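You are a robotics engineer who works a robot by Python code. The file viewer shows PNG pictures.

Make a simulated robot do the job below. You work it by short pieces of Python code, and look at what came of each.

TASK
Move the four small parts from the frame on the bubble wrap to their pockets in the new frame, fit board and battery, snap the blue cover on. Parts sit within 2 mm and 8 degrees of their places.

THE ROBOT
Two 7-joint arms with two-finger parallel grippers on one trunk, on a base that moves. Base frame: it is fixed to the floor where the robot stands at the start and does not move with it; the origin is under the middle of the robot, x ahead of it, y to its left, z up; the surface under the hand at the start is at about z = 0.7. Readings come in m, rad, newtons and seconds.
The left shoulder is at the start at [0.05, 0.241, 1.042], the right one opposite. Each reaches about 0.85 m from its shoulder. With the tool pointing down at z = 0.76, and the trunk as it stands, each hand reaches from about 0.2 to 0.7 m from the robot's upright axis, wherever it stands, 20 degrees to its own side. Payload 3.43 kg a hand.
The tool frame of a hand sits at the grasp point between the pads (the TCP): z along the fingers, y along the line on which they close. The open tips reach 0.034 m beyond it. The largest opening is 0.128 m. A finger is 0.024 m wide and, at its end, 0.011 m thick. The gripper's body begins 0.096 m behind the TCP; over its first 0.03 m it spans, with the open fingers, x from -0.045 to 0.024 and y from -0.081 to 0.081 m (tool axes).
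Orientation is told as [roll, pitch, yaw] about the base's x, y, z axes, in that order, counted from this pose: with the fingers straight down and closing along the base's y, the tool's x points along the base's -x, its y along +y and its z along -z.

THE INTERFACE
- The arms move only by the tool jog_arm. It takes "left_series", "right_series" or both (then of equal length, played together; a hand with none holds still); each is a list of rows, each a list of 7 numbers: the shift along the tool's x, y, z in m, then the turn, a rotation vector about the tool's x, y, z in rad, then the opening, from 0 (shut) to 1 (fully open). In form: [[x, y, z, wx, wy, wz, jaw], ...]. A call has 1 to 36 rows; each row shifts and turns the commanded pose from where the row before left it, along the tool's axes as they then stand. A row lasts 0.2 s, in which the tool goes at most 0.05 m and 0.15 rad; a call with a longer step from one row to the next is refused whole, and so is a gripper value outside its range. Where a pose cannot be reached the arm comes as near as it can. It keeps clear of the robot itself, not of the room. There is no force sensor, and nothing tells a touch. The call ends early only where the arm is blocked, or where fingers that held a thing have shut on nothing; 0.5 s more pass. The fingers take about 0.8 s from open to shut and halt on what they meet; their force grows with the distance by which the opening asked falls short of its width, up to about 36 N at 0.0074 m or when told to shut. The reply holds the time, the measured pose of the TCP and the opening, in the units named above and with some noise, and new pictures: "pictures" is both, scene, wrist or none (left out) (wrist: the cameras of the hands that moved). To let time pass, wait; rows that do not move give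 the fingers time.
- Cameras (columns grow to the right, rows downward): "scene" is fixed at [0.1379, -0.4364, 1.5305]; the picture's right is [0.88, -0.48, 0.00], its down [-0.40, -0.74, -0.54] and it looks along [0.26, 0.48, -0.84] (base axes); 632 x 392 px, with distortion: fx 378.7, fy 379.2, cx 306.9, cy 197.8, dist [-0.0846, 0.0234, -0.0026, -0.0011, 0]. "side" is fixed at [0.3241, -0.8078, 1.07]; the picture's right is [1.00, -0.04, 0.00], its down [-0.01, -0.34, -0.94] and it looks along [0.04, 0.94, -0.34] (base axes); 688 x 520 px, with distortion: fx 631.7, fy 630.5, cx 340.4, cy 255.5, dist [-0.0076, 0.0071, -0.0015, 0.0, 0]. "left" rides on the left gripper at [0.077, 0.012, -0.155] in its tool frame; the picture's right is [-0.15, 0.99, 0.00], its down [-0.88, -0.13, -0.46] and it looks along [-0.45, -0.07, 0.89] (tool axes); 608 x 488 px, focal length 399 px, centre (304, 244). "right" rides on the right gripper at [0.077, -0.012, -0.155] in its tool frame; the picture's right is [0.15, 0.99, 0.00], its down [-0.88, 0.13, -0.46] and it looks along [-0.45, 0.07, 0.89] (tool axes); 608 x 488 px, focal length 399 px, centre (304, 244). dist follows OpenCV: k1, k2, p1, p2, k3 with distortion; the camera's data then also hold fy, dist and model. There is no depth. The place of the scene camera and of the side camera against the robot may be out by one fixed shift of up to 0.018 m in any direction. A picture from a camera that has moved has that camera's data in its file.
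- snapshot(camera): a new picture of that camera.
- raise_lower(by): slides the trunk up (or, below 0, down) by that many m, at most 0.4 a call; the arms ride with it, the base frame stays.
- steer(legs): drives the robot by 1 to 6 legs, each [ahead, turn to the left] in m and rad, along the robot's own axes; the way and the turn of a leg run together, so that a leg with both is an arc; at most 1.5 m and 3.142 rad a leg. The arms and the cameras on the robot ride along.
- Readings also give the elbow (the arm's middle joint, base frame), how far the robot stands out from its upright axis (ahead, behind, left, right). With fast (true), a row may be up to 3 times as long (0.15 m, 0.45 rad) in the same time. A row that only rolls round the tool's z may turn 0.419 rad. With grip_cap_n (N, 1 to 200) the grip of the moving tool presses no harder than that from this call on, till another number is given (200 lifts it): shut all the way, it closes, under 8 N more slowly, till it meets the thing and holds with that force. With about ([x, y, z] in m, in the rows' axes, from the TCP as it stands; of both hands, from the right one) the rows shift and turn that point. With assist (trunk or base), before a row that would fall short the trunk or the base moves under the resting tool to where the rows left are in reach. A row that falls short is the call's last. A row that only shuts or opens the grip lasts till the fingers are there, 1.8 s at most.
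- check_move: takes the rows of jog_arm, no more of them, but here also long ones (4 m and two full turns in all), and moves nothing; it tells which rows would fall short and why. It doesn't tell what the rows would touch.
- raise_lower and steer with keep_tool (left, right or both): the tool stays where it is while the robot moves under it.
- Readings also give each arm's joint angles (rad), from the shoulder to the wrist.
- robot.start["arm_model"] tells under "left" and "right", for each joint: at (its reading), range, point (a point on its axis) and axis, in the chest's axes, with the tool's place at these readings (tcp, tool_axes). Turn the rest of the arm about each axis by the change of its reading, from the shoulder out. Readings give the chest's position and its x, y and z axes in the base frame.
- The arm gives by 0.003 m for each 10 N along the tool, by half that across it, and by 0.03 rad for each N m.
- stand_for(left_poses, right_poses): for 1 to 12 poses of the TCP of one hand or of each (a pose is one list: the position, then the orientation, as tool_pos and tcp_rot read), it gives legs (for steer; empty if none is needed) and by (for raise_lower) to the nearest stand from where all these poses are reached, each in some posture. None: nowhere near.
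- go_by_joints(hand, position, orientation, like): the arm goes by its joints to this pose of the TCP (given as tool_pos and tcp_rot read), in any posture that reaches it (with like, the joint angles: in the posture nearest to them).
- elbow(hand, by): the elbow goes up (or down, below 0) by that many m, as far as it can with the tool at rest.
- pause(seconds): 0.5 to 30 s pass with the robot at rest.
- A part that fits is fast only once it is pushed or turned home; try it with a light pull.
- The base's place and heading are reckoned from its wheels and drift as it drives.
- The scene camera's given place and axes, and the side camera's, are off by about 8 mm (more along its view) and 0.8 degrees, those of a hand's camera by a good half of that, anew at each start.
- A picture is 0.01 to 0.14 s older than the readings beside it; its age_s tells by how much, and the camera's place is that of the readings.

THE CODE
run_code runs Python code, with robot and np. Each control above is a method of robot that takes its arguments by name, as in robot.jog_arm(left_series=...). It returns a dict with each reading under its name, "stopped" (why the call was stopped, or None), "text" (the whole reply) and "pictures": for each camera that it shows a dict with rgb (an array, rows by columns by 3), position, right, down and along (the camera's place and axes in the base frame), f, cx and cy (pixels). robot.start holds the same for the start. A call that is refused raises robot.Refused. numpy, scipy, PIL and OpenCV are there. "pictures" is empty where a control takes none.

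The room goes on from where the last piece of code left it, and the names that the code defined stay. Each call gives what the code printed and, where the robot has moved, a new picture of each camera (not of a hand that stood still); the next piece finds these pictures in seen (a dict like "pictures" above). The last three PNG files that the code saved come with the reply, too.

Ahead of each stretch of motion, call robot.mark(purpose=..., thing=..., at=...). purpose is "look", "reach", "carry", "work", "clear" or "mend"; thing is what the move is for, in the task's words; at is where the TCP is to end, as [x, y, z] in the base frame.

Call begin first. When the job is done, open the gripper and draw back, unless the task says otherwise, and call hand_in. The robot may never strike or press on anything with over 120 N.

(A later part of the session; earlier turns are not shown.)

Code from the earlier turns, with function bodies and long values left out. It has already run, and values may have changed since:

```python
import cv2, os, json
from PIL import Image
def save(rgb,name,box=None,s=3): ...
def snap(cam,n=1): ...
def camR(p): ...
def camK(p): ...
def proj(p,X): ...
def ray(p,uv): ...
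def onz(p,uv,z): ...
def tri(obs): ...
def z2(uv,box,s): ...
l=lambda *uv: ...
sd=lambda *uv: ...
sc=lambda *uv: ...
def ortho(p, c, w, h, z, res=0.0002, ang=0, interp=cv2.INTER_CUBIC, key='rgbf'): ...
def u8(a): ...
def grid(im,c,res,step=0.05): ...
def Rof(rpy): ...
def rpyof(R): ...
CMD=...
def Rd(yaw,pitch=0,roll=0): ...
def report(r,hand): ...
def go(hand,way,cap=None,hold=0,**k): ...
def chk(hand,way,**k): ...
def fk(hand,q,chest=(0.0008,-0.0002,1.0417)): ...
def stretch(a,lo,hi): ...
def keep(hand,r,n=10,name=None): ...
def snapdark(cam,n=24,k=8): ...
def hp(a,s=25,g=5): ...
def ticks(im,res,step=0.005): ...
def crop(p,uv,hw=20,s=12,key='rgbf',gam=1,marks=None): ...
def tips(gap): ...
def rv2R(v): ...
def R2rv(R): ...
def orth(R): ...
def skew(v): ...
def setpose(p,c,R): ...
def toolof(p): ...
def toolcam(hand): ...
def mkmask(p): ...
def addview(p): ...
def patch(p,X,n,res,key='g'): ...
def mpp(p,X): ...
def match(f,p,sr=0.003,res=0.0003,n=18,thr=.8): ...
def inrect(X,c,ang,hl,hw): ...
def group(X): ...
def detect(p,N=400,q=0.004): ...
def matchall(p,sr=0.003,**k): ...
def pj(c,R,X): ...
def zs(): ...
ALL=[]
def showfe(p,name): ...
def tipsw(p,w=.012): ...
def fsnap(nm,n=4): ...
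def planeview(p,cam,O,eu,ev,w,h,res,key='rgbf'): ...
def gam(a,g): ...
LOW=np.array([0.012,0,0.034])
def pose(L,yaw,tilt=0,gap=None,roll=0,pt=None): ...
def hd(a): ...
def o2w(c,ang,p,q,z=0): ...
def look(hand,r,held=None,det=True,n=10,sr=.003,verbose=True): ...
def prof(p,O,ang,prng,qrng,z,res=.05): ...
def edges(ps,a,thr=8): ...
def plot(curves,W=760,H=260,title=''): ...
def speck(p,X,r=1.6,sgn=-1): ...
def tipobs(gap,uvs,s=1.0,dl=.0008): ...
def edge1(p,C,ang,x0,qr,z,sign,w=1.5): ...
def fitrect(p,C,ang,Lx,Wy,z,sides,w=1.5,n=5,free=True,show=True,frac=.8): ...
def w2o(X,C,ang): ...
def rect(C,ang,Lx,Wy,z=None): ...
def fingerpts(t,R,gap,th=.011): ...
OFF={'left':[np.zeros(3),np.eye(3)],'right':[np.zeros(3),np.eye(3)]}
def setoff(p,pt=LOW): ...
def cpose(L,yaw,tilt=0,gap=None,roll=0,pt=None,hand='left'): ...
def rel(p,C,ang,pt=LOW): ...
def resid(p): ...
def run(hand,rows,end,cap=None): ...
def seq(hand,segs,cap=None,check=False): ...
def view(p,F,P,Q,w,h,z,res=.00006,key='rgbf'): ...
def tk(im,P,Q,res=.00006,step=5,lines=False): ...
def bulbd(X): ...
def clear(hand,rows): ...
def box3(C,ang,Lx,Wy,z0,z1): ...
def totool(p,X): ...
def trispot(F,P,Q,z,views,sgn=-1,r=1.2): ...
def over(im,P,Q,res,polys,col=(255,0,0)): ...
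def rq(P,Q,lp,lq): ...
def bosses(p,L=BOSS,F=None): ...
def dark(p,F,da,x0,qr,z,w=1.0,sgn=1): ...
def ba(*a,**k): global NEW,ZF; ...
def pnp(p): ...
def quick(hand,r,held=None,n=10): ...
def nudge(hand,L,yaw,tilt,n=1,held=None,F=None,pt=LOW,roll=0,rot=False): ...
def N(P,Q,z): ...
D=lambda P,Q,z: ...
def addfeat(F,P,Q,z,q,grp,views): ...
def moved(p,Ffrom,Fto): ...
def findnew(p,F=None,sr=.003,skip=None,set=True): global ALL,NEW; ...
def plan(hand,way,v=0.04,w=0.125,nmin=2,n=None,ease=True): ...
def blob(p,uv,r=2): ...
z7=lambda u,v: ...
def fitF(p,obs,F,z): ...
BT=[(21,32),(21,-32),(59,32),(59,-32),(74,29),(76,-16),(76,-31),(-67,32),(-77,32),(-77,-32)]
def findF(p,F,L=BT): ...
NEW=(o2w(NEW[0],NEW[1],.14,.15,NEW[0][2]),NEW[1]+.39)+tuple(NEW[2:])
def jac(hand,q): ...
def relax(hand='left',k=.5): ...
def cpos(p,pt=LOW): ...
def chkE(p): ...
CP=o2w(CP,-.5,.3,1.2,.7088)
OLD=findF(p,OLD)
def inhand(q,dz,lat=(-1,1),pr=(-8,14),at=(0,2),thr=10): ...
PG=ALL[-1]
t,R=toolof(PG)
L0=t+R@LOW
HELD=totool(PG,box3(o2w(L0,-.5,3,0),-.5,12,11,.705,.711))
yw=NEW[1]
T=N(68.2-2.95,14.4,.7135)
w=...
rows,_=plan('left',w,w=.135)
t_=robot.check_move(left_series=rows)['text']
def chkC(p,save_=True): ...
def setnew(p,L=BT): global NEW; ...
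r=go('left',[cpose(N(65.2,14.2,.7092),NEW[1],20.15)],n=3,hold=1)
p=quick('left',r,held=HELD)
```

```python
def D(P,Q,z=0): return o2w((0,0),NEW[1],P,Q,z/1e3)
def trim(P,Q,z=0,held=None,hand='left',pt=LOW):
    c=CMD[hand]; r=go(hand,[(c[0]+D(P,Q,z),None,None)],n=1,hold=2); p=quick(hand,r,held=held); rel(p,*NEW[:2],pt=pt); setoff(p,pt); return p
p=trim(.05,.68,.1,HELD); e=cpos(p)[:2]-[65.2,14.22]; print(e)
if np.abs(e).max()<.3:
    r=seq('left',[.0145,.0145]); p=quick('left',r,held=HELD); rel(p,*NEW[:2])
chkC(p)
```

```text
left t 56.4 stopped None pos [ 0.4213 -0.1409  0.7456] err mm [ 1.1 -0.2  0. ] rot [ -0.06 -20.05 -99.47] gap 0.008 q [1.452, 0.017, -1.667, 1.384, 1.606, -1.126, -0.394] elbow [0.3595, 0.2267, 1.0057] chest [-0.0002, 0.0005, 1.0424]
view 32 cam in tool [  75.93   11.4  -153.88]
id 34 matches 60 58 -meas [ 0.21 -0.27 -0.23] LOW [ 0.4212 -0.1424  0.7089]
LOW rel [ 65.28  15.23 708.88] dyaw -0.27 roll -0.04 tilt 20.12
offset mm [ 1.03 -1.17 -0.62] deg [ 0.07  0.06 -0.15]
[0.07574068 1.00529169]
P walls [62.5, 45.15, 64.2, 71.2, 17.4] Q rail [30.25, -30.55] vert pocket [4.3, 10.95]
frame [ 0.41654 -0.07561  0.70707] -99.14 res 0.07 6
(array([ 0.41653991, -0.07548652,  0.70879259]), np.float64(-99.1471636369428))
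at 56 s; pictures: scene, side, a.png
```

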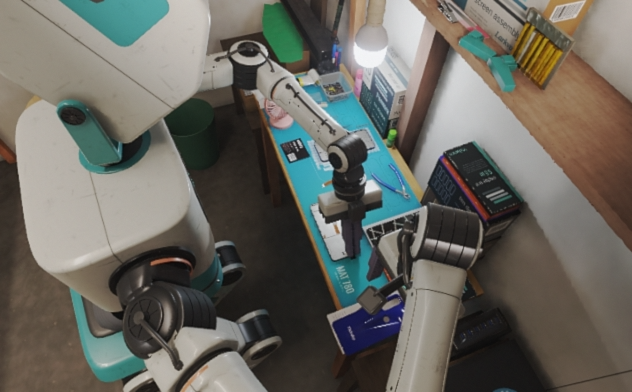

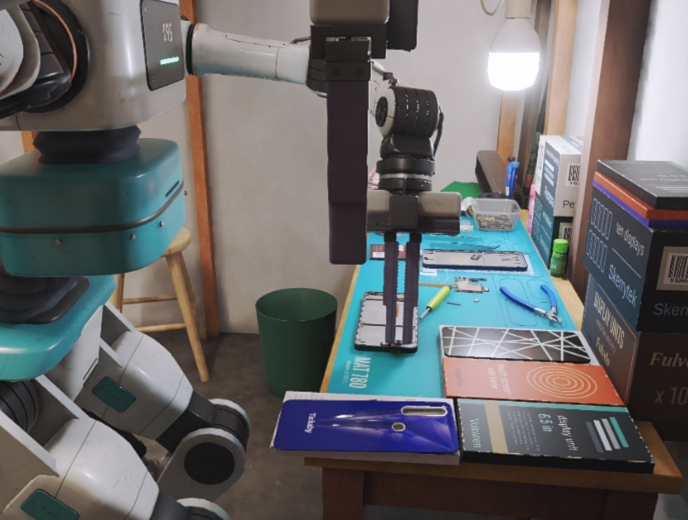

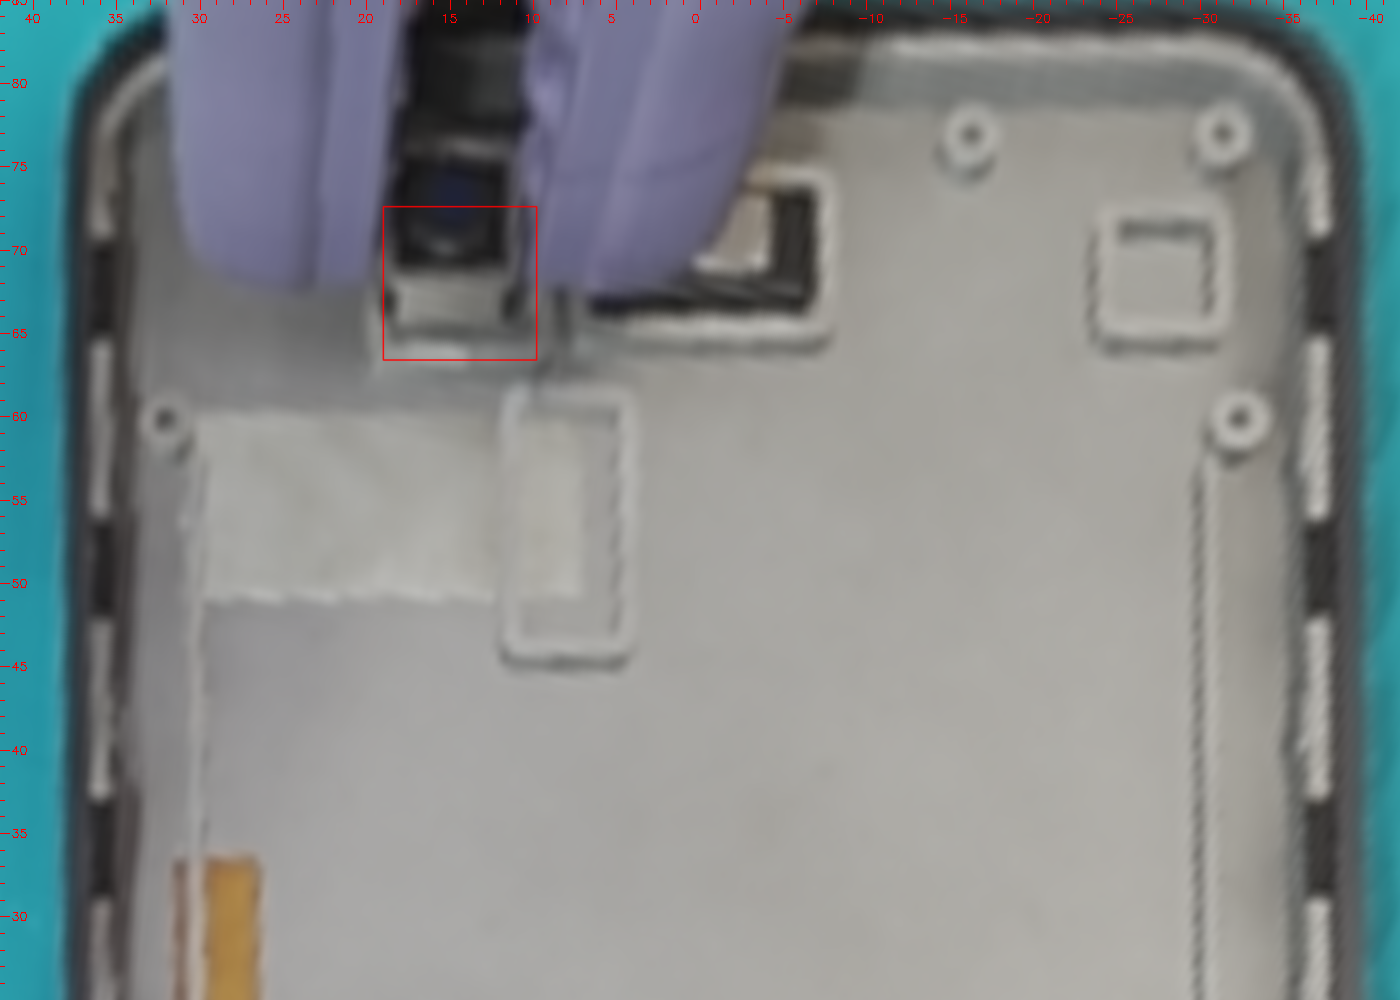

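```python
p=trim(0,-.25,0,HELD); e=cpos(p)[:2]-[65.3,14.18]; print(e)
if np.abs(e).max()<.33:
    r=seq('left',[.0145,.0145]); p=quick('left',r,held=HELD); rel(p,*NEW[:2])
chkC(p)
```

```text
left t 57.1 stopped None pos [ 0.4206 -0.1416  0.7457] err mm [ 0.6 -0.9  0.1] rot [  0.06 -20.05 -99.47] gap 0.008 q [1.454, 0.021, -1.669, 1.391, 1.604, -1.124, -0.391] elbow [0.3598, 0.2276, 1.0054] chest [-0.0002, 0.0005, 1.0424]
view 33 cam in tool [  78.31    9.93 -155.36]
id 35 matches 64 59 -meas [ 0.36 -0.87 -0.83] LOW [ 0.4202 -0.1422  0.7086]
LOW rel [ 65.25  14.21 708.64] dyaw -0.28 roll 0.04 tilt 20.13
offset mm [ 0.27 -1.02 -0.86] deg [ 0.05 -0.02 -0.12]
[-0.05301915  0.028871  ]
left t 58.1 stopped None pos [ 0.4207 -0.1415  0.7457] err mm [ 0.7 -0.8  0.1] rot [  0.06 -20.05 -99.47] gap 0.0145 q [1.454, 0.021, -1.669, 1.391, 1.604, -1.124, -0.391] elbow [0.3598, 0.2276, 1.0054] chest [-0.0002, 0.0005, 1.0424]
view 34 cam in tool [  78.16    9.85 -155.42]
id 36 matches 62 56 -meas [ 0.4  -0.85 -0.83] LOW [ 0.4203 -0.1421  0.7087]
LOW rel [ 65.17  14.29 708.68] dyaw -0.28 roll 0.03 tilt 20.15
P walls [62.5, 45.15, 64.2, 71.2, 17.45] Q rail [30.35, -30.45] vert pocket [4.4, 10.55]
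frame [ 0.41651 -0.07567  0.7069 ] -99.09 res 0.06 5
(array([ 0.41653991, -0.07548652,  0.70879259]), np.float64(-99.1471636369428))
at 58 s; pictures: scene, left, side, a.png
```

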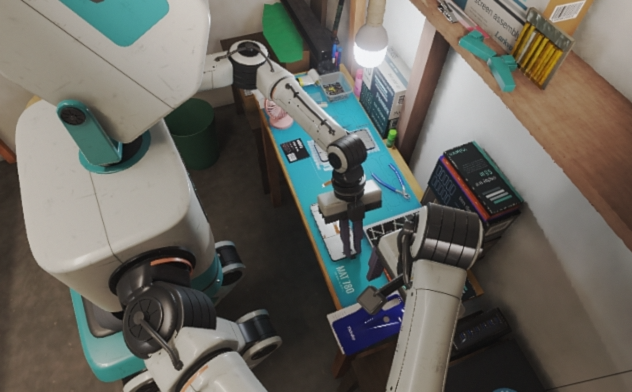

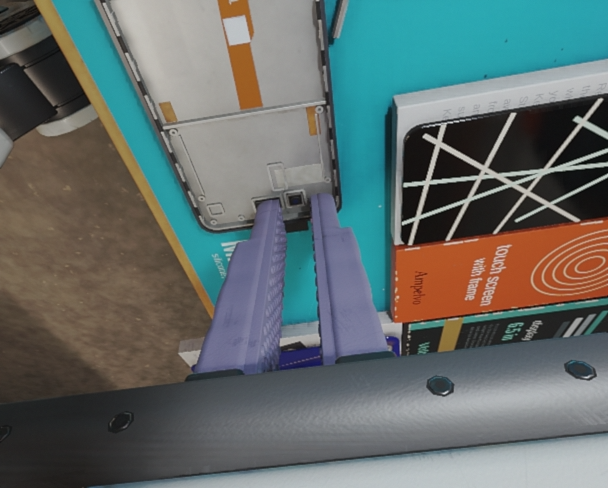

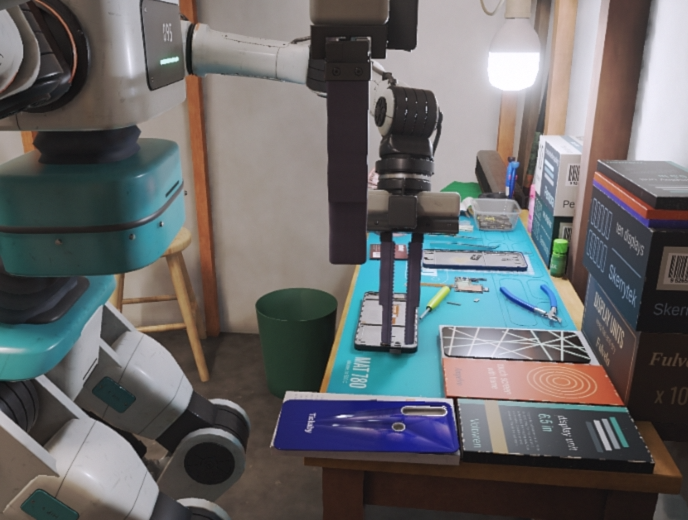

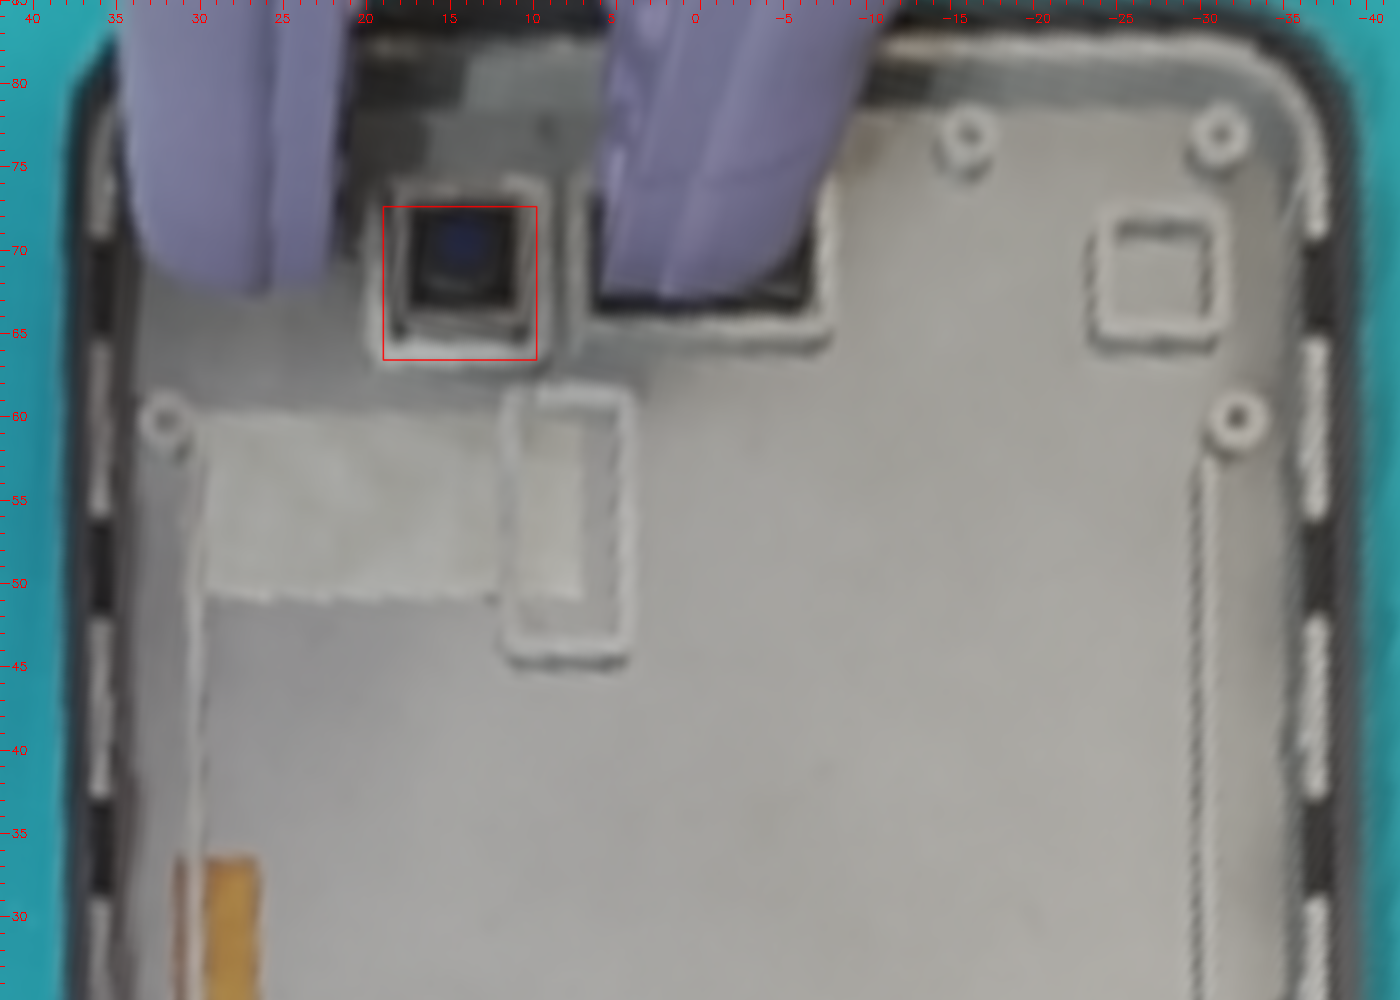

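```python
SB=(o2w(OLD[0],OLD[1],3.85,13.7,.7081),OLD[1]+69.7); print(SB)
t,R=toolof(ALL[-1]); L0=t+R@LOW; OFF['left']=[np.array([.001,-.0013,0]),np.eye(3)]
Lh=o2w(SB[0],SB[1],-21,2.7,.7135)
w=[cpose(L0+[0,.001,.011],-98,20),cpose((.45,-.07,.75),-45,19,.02),cpose((.53,.06,.752),30,23),cpose(Lh+o2w((0,0),60,-10,0,.012),SB[1]-4,25),cpose(Lh,SB[1],25,.02)]
rows,_=plan('left',w,w=.14); clear('left',rows); t_=robot.check_move(left_series=rows)['text']; print(len(rows),t_)
def showSB(p,c=None):
    Image.fromarray(ticks(gam(ortho(p,SB[0] if c is None else c,.07,.06,.7081,.00007,np.radians(SB[1])),.8),.00007)).save('b.png')
if 'every row' in t_:
    robot.mark(purpose='reach',thing='small part (charging board) in the old frame',at=cpose(o2w(SB[0],SB[1],-3,3,.7068),40,20)[0].round(4).tolist())
    r=go('left',w,w=.14,hold=1); p=look('left',r); rel(p,*SB); setoff(p); OLD=findF(p,(np.r_[OLD[0][:2],.708],OLD[1])); OLD=findF(p,OLD); showSB(p)
    f=fitrect(p,SB[0],SB[1],24,13,.7081,{0:1,1:1,2:(1,None,.7063),3:1}); print(w2o(f[0],*OLD),f[1]-OLD[1])
```

```text
(array([0.58652468, 0.15621085, 0.7081    ]), np.float64(60.51078746205174))
bulb mm [200, 200, 200, 199, 198, 194, 180, 169, 160, 154, 149, 146, 143, 141, 140, 139, 138, 137, 135, 133, 128, 113, 96, 81, 69, 61, 59] fan 0.124 z [13, 20, 25, 31, 36, 40, 44, 47, 49, 50, 51, 51, 51, 52, 52, 52, 52, 52, 52, 52, 52, 50, 43, 34, 26, 18, 14]
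27 every row is in reach
left t 63.8 stopped None pos [0.572  0.137  0.7467] err mm [ 0.9 -0.5 -2.7] rot [  0.52 -25.04  60.16] gap 0.0207 q [1.548, 0.22, -1.805, 1.255, 1.251, -1.567, 2.129] elbow [0.358, 0.2887, 1.0284] chest [0.0007, -0.0002, 1.042]
view 35 cam in tool [  78.24   11.54 -155.32]
ZM 0.70248 feat 502 obs 3275 med px 0.089 p90 0.39
left mount mm [ 3.1   1.27 -1.52] mrad [-12.1   4.   -2.9] sd [0.15 0.13 0.23 0.47 0.57 0.59]
right mount mm [-1.3  -5.4  -7.85] mrad [-10.7   3.9   2.3] sd [0.44 0.4  0.47 1.27 1.4  1.12]
id 37 matches 62 57 tool [0.5721 0.1362 0.7472] -cmd [ 0.97 -1.36 -2.23] -meas [ 0.27 -0.24  0.76] rpy [  0.36 -24.95  60.22] LOW [0.5736 0.1393 0.7113]
LOW rel [-21.09   2.89 711.27] dyaw -0.29 roll 0.36 tilt 24.95
offset mm [ 0.79 -1.29 -2.23] deg [ 0.12  0.31 -0.13]
frame [0.58082 0.14282 0.70783] -9.09 res 0.42 7
frame [0.5808  0.14264 0.7081 ] -9.07 res 0.2 7
rect [0.58745 0.15547 0.7081 ] ang 61.59 L 22.94 W 13.02 res 0.40 20
[  4.54871536  13.71366651 708.1       ] 70.65887575031002
at 64 s; pictures: scene, left, side, b.png
```

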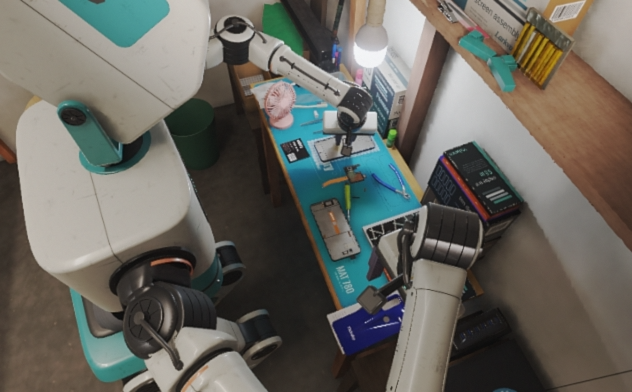

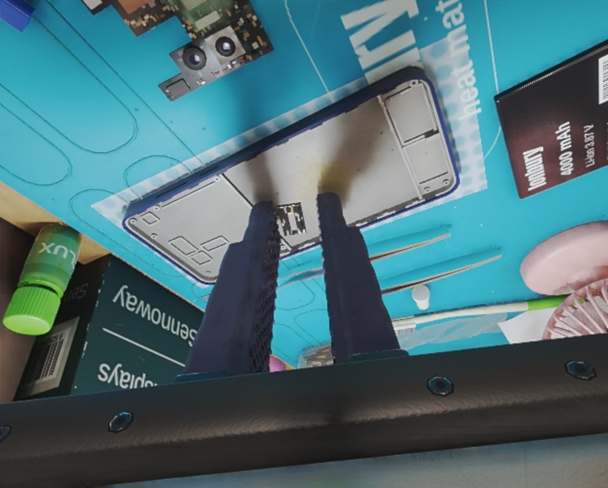

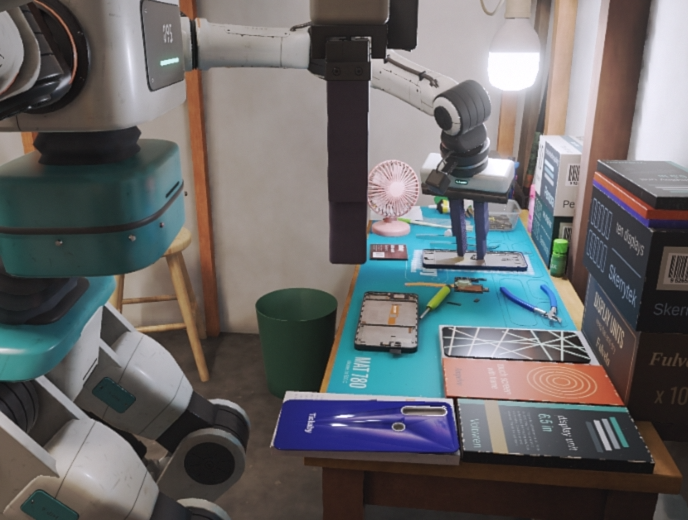

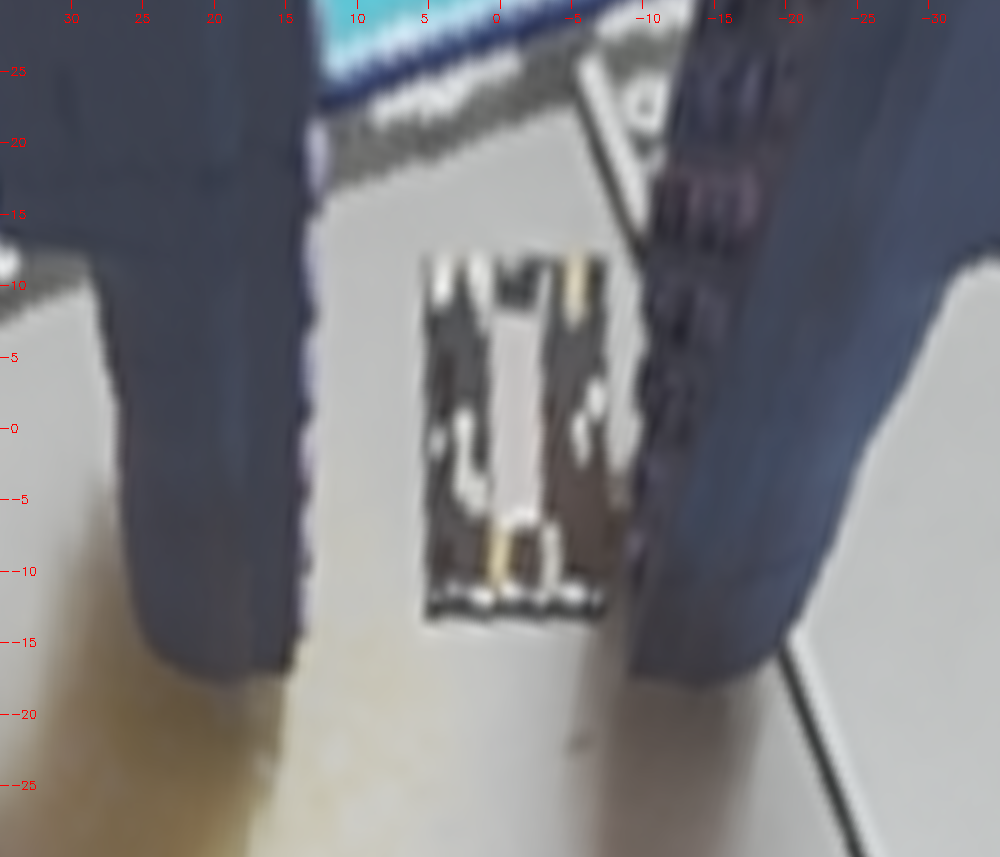

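```python
K=o2w(SB[0],SB[1],-11.9,-7.6,.7081); yk=OLD[1]+42; print(K,yk,w2o(K,*OLD))
relax(); OFF['left'][0][2]=-.0008
w=[cpose(o2w(K,yk,-2.3,9.0,.7105),yk,20)]; clear('left',plan('left',w)[0])
r=go('left',w,hold=1); p=quick('left',r); rel(p,K,yk); setoff(p); OLD=findF(p,OLD); showSB(p)
```

```text
[0.58728219 0.14211134 0.7081    ] 32.92739041657012 [  6.48722221   0.49976897 708.1       ]
bulb mm [57, 52, 46, 40, 37] fan 0.074 z [13, 13, 12, 12, 11]
left t 65.2 stopped None pos [0.5799 0.1483 0.7474] err mm [ 0.7 -0.8  0. ] rot [ -0.46 -20.4   33.12] gap 0.0207 q [1.573, 0.4, -1.81, 1.435, 1.239, -1.356, 1.693] elbow [0.3407, 0.3426, 1.0379] chest [-0.0006, 0.0007, 1.0431]
view 36 cam in tool [  78.22   10.14 -154.85]
id 38 matches 51 46 -meas [ 0.26  0.29 -0.48] LOW [0.5807 0.148  0.7105]
LOW rel [ -2.31   8.46 710.49] dyaw 0.26 roll -0.43 tilt 20.38
offset mm [ 1.03 -1.31 -0.81] deg [-0.02 -0.23 -0.02]
frame [0.58053 0.14271 0.7082 ] -9.2 res 0.12 8
at 65 s; pictures: scene, left, side, b.png
```

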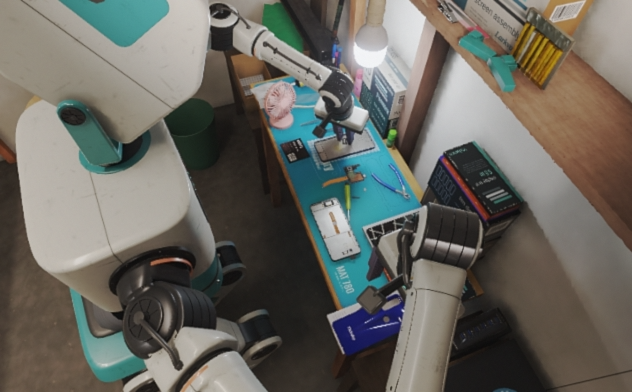

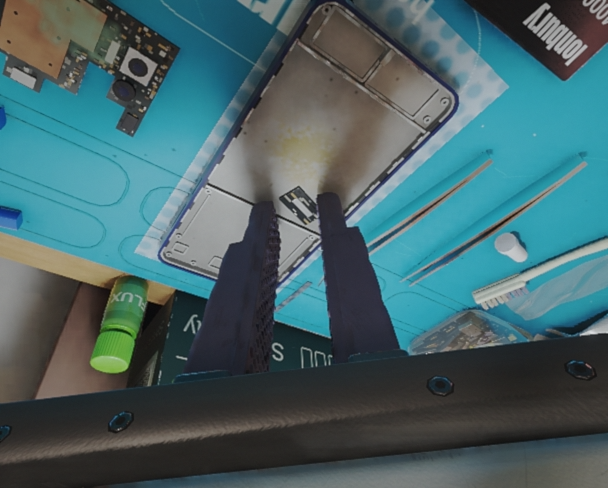

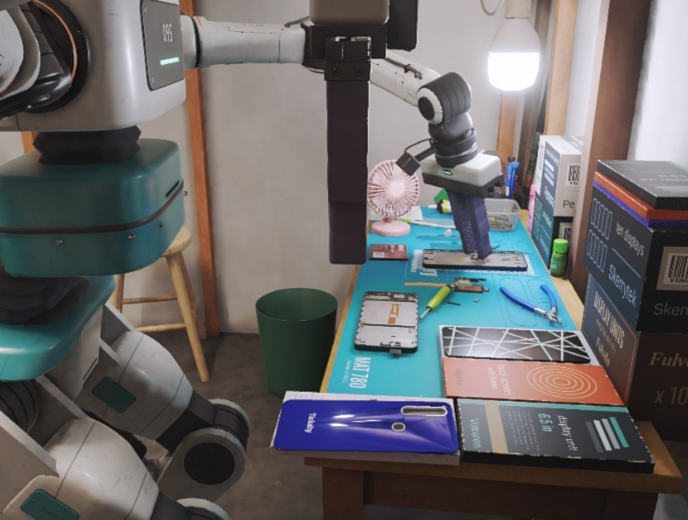

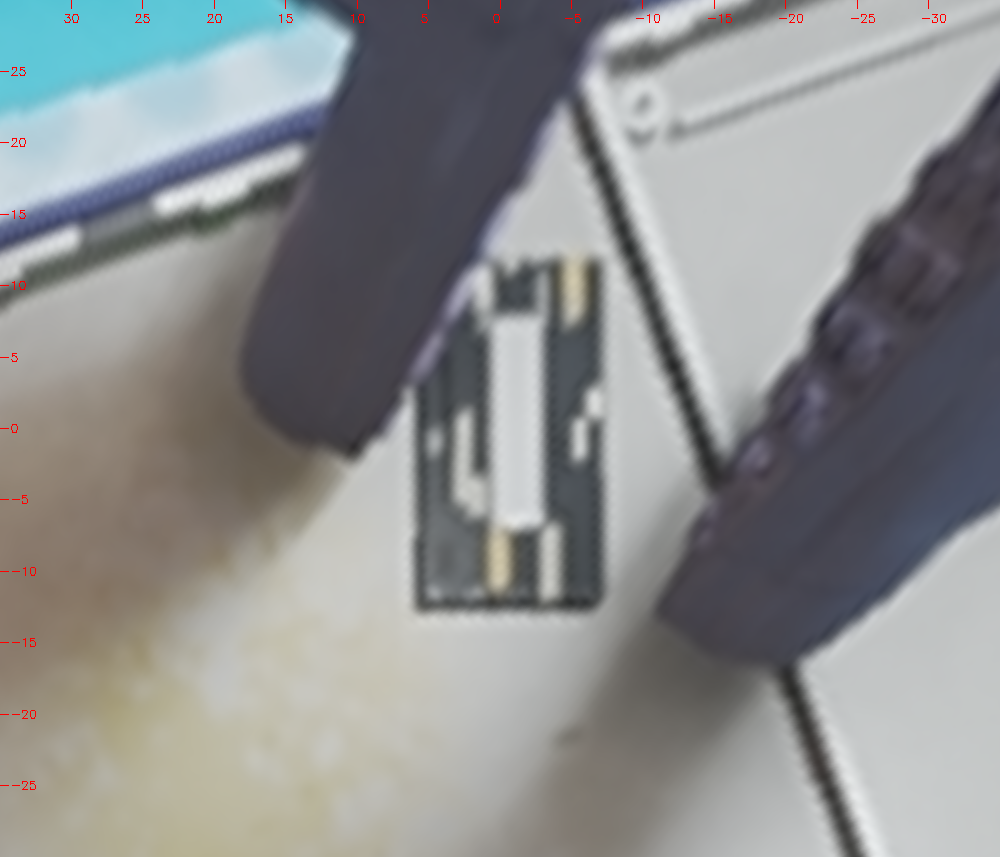

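```python
OFF['left'][0][2]=-.0006
r=go('left',[cpose(o2w(K,yk,-1.9,9.0,.7068),yk,20)],n=2,hold=2); p=quick('left',r); rel(p,K,yk); setoff(p); OLD=findF(p,OLD); showSB(p)
```

```text
left t 66.0 stopped None pos [0.5803 0.1481 0.7443] err mm [ 0.7 -1.6  0.8] rot [  0.11 -20.17  33.17] gap 0.0207 q [1.567, 0.394, -1.81, 1.421, 1.243, -1.358, 1.682] elbow [0.3439, 0.3421, 1.0376] chest [-0.0007, 0.0005, 1.0431]
view 37 cam in tool [  77.38   11.88 -154.43]
id 39 matches 49 44 -meas [0.54 0.07 0.  ] LOW [0.5812 0.1484 0.7078]
LOW rel [ -1.7    8.65 707.78] dyaw 0.14 roll 0.07 tilt 20.15
offset mm [ 1.38 -1.49  0.38] deg [ 0.12 -0.32  0.14]
frame [0.58088 0.14308 0.70794] -9.25 res 0.52 8
at 66 s; pictures: scene, side, b.png
```

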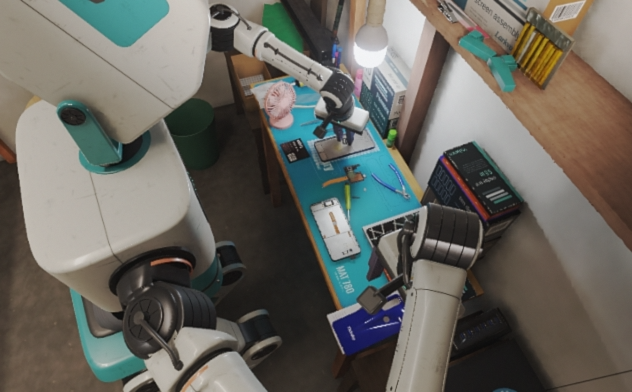

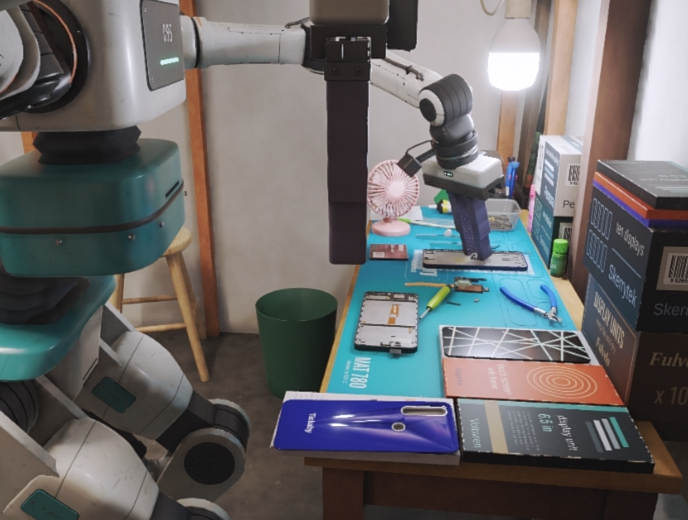

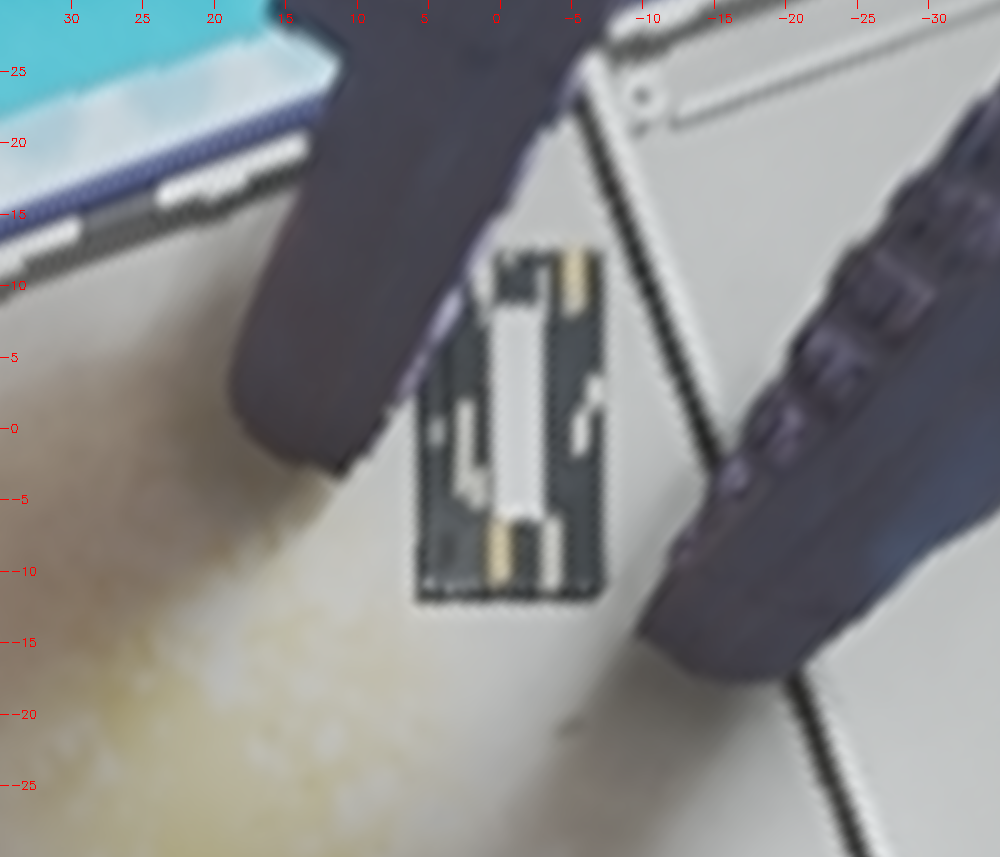

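```python
K=o2w(SB[0],SB[1],-11.3,-7.4,.7081); rel(ALL[-1],K,yk)
OFF['left'][0][2]=.0001
w=[cpose(o2w(K,yk,-1.2,9.2,.7082),yk,33),cpose(o2w(K,yk,-.7,9.6,.7069),yk,35)]
r=go('left',w,n=4,hold=1); p=quick('left',r); rel(p,K,yk); setoff(p); OLD=findF(p,OLD); OLD=findF(p,OLD); showSB(p)
```

```text
LOW rel [ -2.14   8.19 707.78] dyaw 0.14 roll 0.07 tilt 20.15
left t 67.1 stopped None pos [0.5745 0.1459 0.7433] err mm [ 2.2 -0.8  1.7] rot [  0.23 -34.66  32.54] gap 0.0207 q [1.573, 0.358, -1.913, 1.585, 0.974, -1.419, 1.948] elbow [0.3449, 0.3314, 1.0365] chest [-0.0006, 0.0005, 1.0431]
view 38 cam in tool [  79.69   10.9  -153.91]
id 40 matches 47 42 -meas [-0.29  0.   -0.41] LOW [0.5817 0.1505 0.7068]
LOW rel [ -0.53   9.6  706.79] dyaw -0.37 roll 0.08 tilt 34.76
offset mm [ 1.53 -1.4  -0.01] deg [ 0.04 -0.08 -0.18]
frame [0.58144 0.14368 0.70709] -9.35 res 0.42 8
frame [0.58146 0.14368 0.70706] -9.36 res 0.45 8
at 67 s; pictures: scene, left, side, b.png
```

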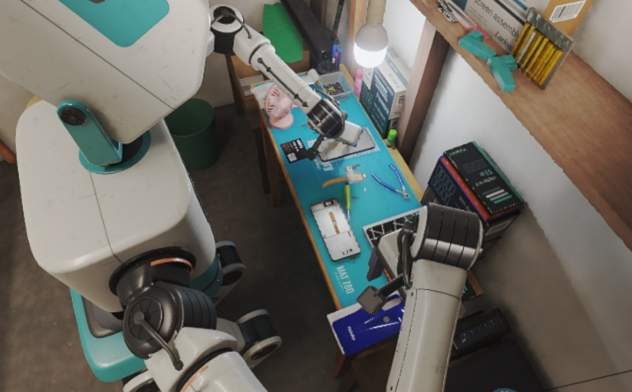

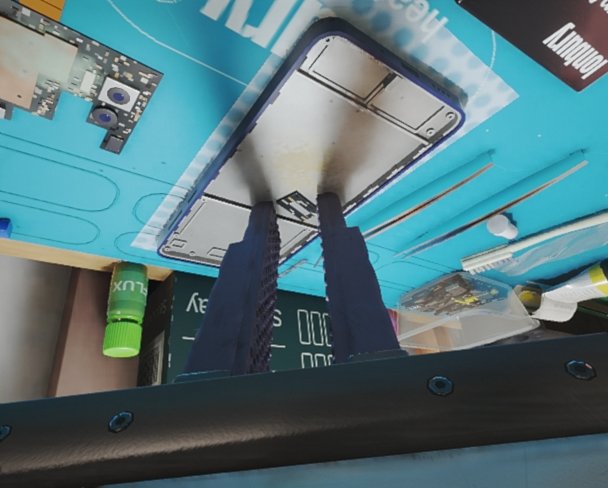

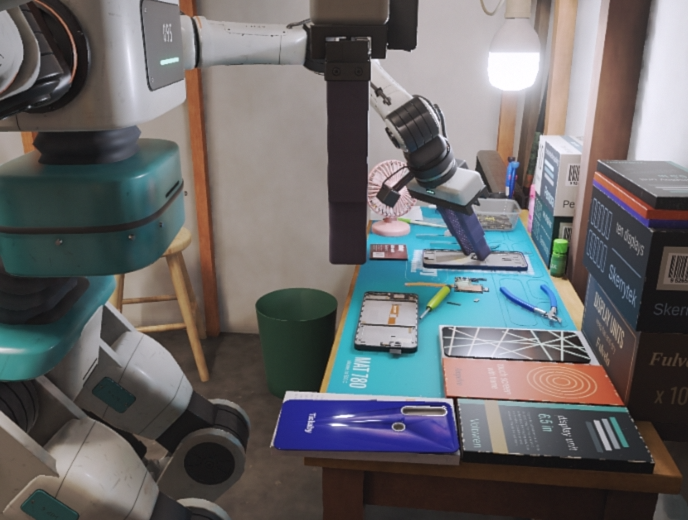

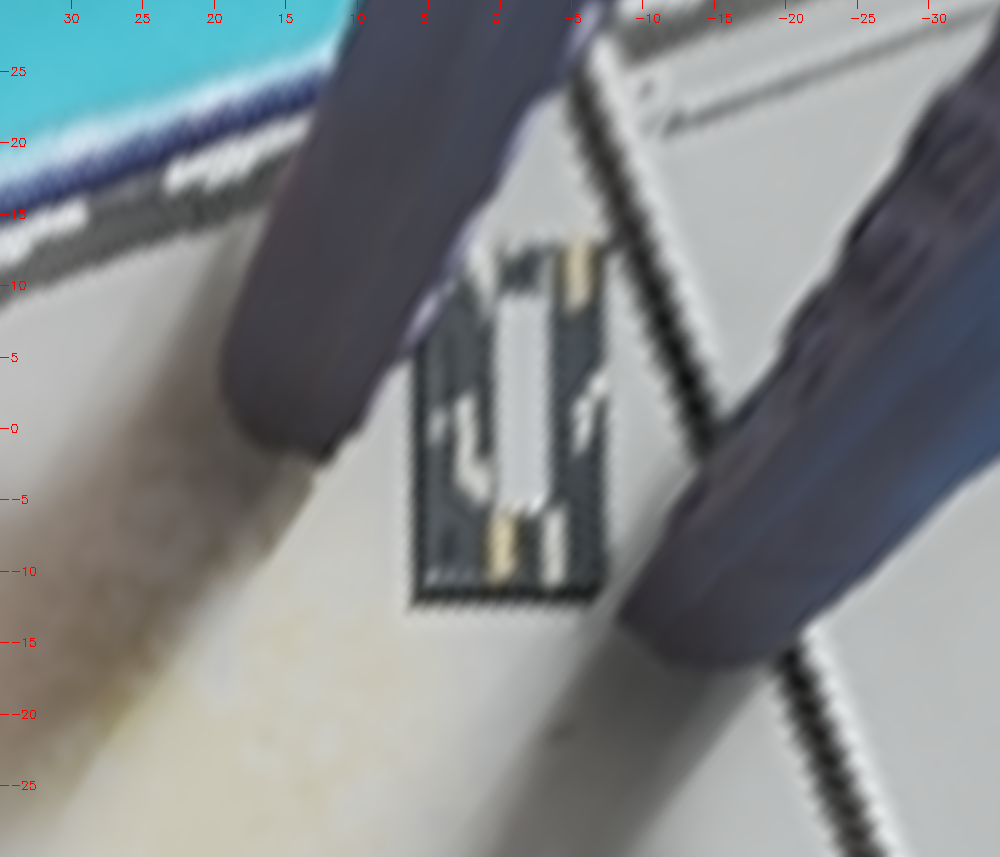

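```python
c=CMD['left']; Dk=lambda a,b,z=0:o2w((0,0),yk,a,b,z/1e3)
r=go('left',[(c[0]+Dk(.2,1.2),None,None),(c[0]+Dk(-5.3,8.3),None,None)],n=5,v=.003,hold=1); p=quick('left',r); rel(p,K,yk); setoff(p); OLD=findF(p,(np.r_[OLD[0][:2],.7076],OLD[1]))
Image.fromarray(ticks(gam(ortho(p,o2w(K,yk,5,15),.07,.06,.7081,.00007,np.radians(yk)),.8),.00007)).save('b.png')
```

```text
left t 68.5 stopped None pos [0.5633 0.1479 0.7419] err mm [-0.  -2.9  0.3] rot [  0.23 -34.61  32.49] gap 0.0207 q [1.574, 0.38, -1.913, 1.634, 0.965, -1.433, 1.969] elbow [0.3431, 0.3395, 1.036] chest [-0.0006, 0.0005, 1.0431]
view 39 cam in tool [  78.31   10.88 -154.47]
id 41 matches 56 51 -meas [0.8  1.25 0.29] LOW [0.5719 0.1539 0.7067]
LOW rel [ -6.91  17.78 706.68] dyaw -0.41 roll 0.18 tilt 34.67
offset mm [ 0.68 -2.09 -0.12] deg [ 0.06  0.04 -0.16]
frame [0.58147 0.1436  0.70715] -9.36 res 0.36 8
at 69 s; pictures: scene, left, side, b.png
```

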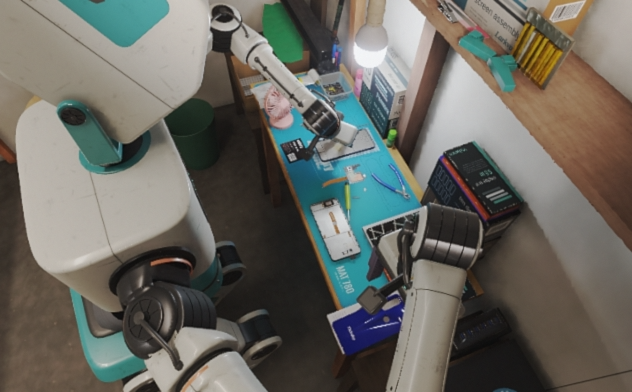

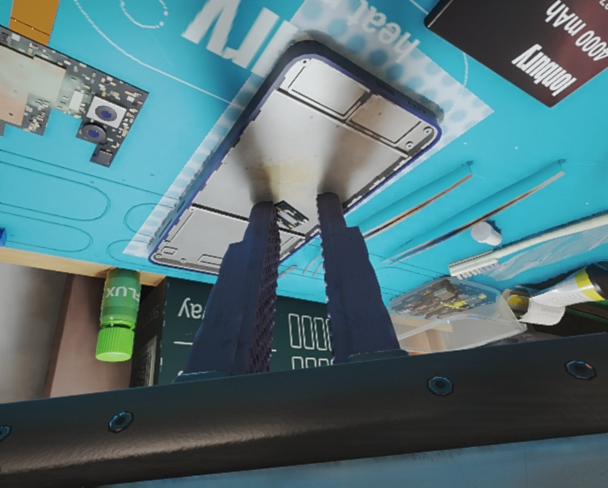

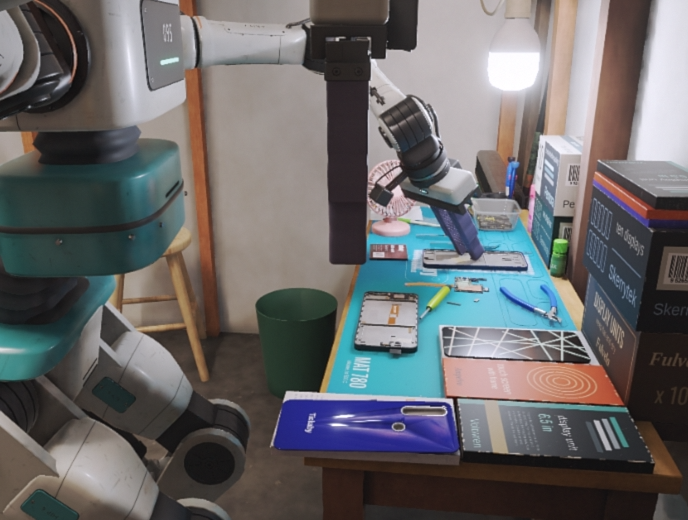

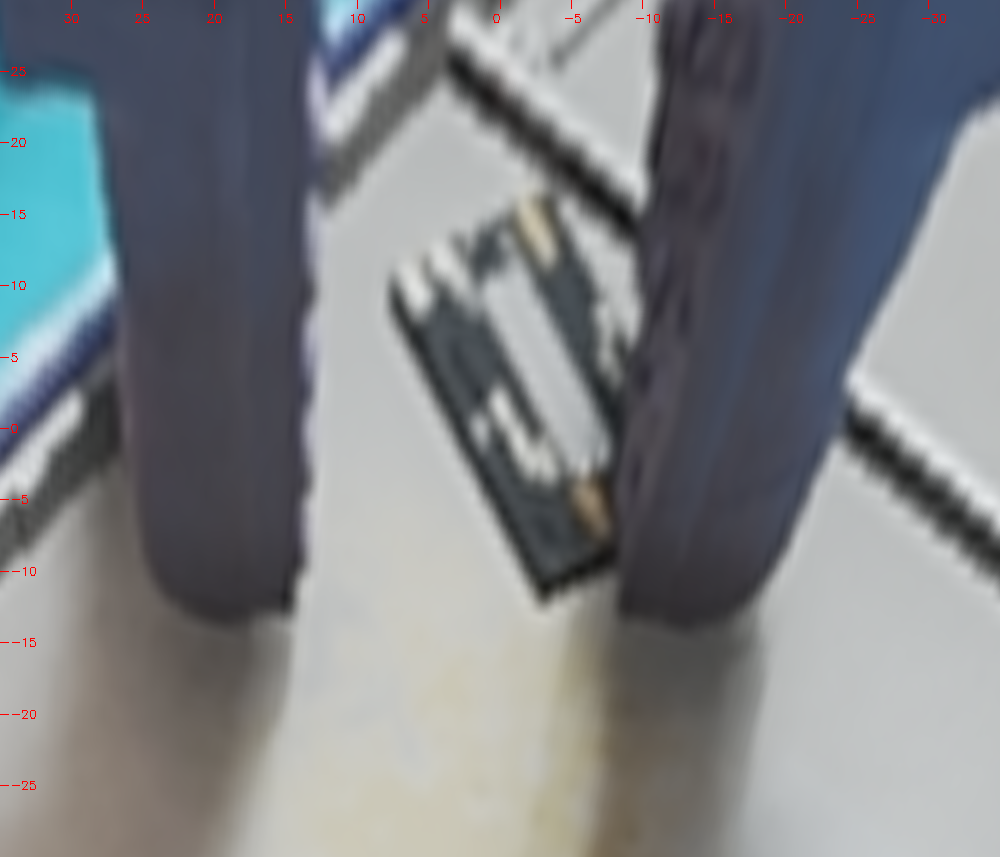

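```python
import inspect
p=ALL[-1]
Image.fromarray(p['rgb']).resize((1216,976),Image.BICUBIC).save('a.png')
for q in ALL[26:]:
    t,R=toolof(q) if q.get('hand') else (None,None)
    print(q['id'],q.get('hand'),None if t is None else ((t+R@LOW).round(4),np.degrees(rpyof(R)).round(1)), q['position'].round(3) if hasattr(q['position'],'round') else q['position'])
```

```text
26 left (array([ 0.401 , -0.1424,  0.7102]), array([  0.2, -28. ,  -9.3])) [ 0.255 -0.106  0.847]
27 left (array([ 0.4013, -0.1423,  0.7106]), array([  0.2, -28. ,  -9.3])) [ 0.256 -0.106  0.847]
28 left (array([0.565 , 0.1563, 0.7176]), array([  0.1, -19.9,  -0.4])) [0.436 0.17  0.874]
29 left (array([0.5672, 0.1609, 0.7111]), array([ -0. , -20.2,  -0.7])) [0.438 0.176 0.867]
30 left (array([0.5665, 0.161 , 0.707 ]), array([ -0.1, -20.2,  -0.6])) [0.437 0.175 0.863]
31 left (array([0.5663, 0.1612, 0.7069]), array([ -0. , -20.1,  -0.6])) [0.437 0.175 0.863]
32 left (array([ 0.4202, -0.1419,  0.713 ]), array([  0. , -20.1, -99. ])) [ 0.453 -0.016  0.869]
33 left (array([ 0.4192, -0.1418,  0.7089]), array([ -0. , -20.1, -98.9])) [ 0.452 -0.016  0.865]
34 left (array([ 0.421 , -0.1418,  0.7092]), array([ -0. , -20.1, -99.5])) [ 0.455 -0.016  0.865]
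35 left (array([ 0.42  , -0.1417,  0.709 ]), array([  0. , -20.1, -99.5])) [ 0.454 -0.016  0.865]
36 left (array([ 0.4201, -0.1416,  0.709 ]), array([  0.1, -20.1, -99.5])) [ 0.454 -0.016  0.865]
37 left (array([0.5736, 0.1393, 0.7113]), array([  0.4, -24.9,  60.2])) [0.493 0.022 0.856]
38 left (array([0.5807, 0.148 , 0.7105]), array([ -0.4, -20.4,  33.2])) [0.464 0.089 0.866]
39 left (array([0.5812, 0.1484, 0.7078]), array([  0.1, -20.2,  33.1])) [0.466 0.088 0.863]
40 left (array([0.5817, 0.1505, 0.7068]), array([  0.1, -34.8,  32.6])) [0.436 0.072 0.825]
41 left (array([0.5719, 0.1539, 0.7067]), array([  0.2, -34.7,  32.5])) [0.427 0.076 0.825]
at 69 s; pictures: a.png
```

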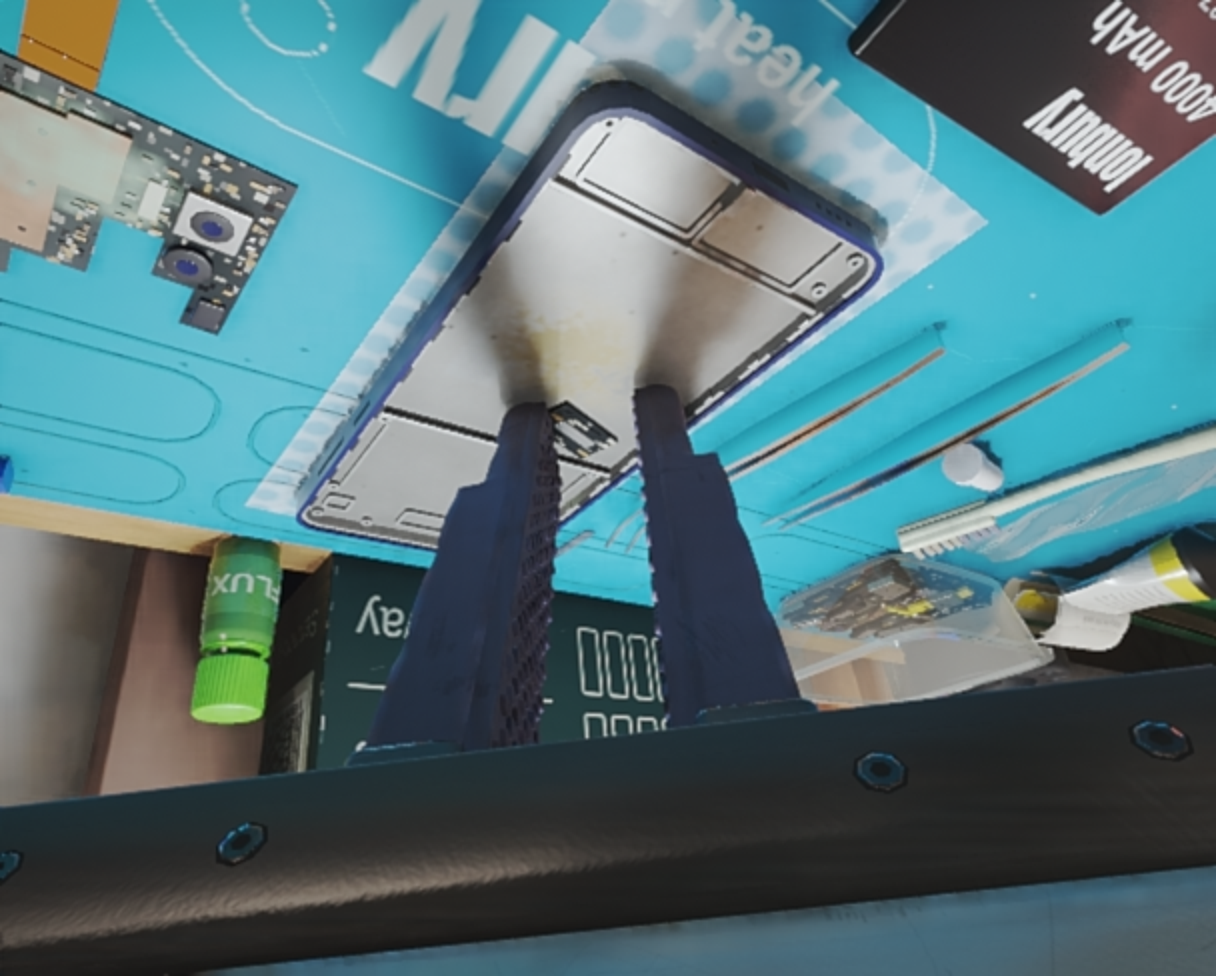

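```python
ims=[]
for i in [28,30,37,38]:
    q=ALL[i]; ims.append(tk(gam(view(q,OLD,3,15,56,44,.7078,.00008),.8),3,15,.00008))
Image.fromarray(np.vstack([np.hstack(ims[:2]),np.hstack(ims[2:])])).save('a.png')
ims=[]
for i in [39,40,41]:
    q=ALL[i]; uv=proj(q,SB[0]); u,v=int(uv[0]),int(uv[1]); im=q['rgbf'][v-50:v+40,u-60:u+60]
    ims.append(cv2.resize(u8(gam(im,.7))[::-1,::-1],None,fx=6,fy=6,interpolation=cv2.INTER_CUBIC))
Image.fromarray(np.vstack([np.hstack(ims[:2]),np.hstack([ims[2],ims[2]*0])])).save('b.png')
```

```text
at 69 s; pictures: a.png, b.png
```

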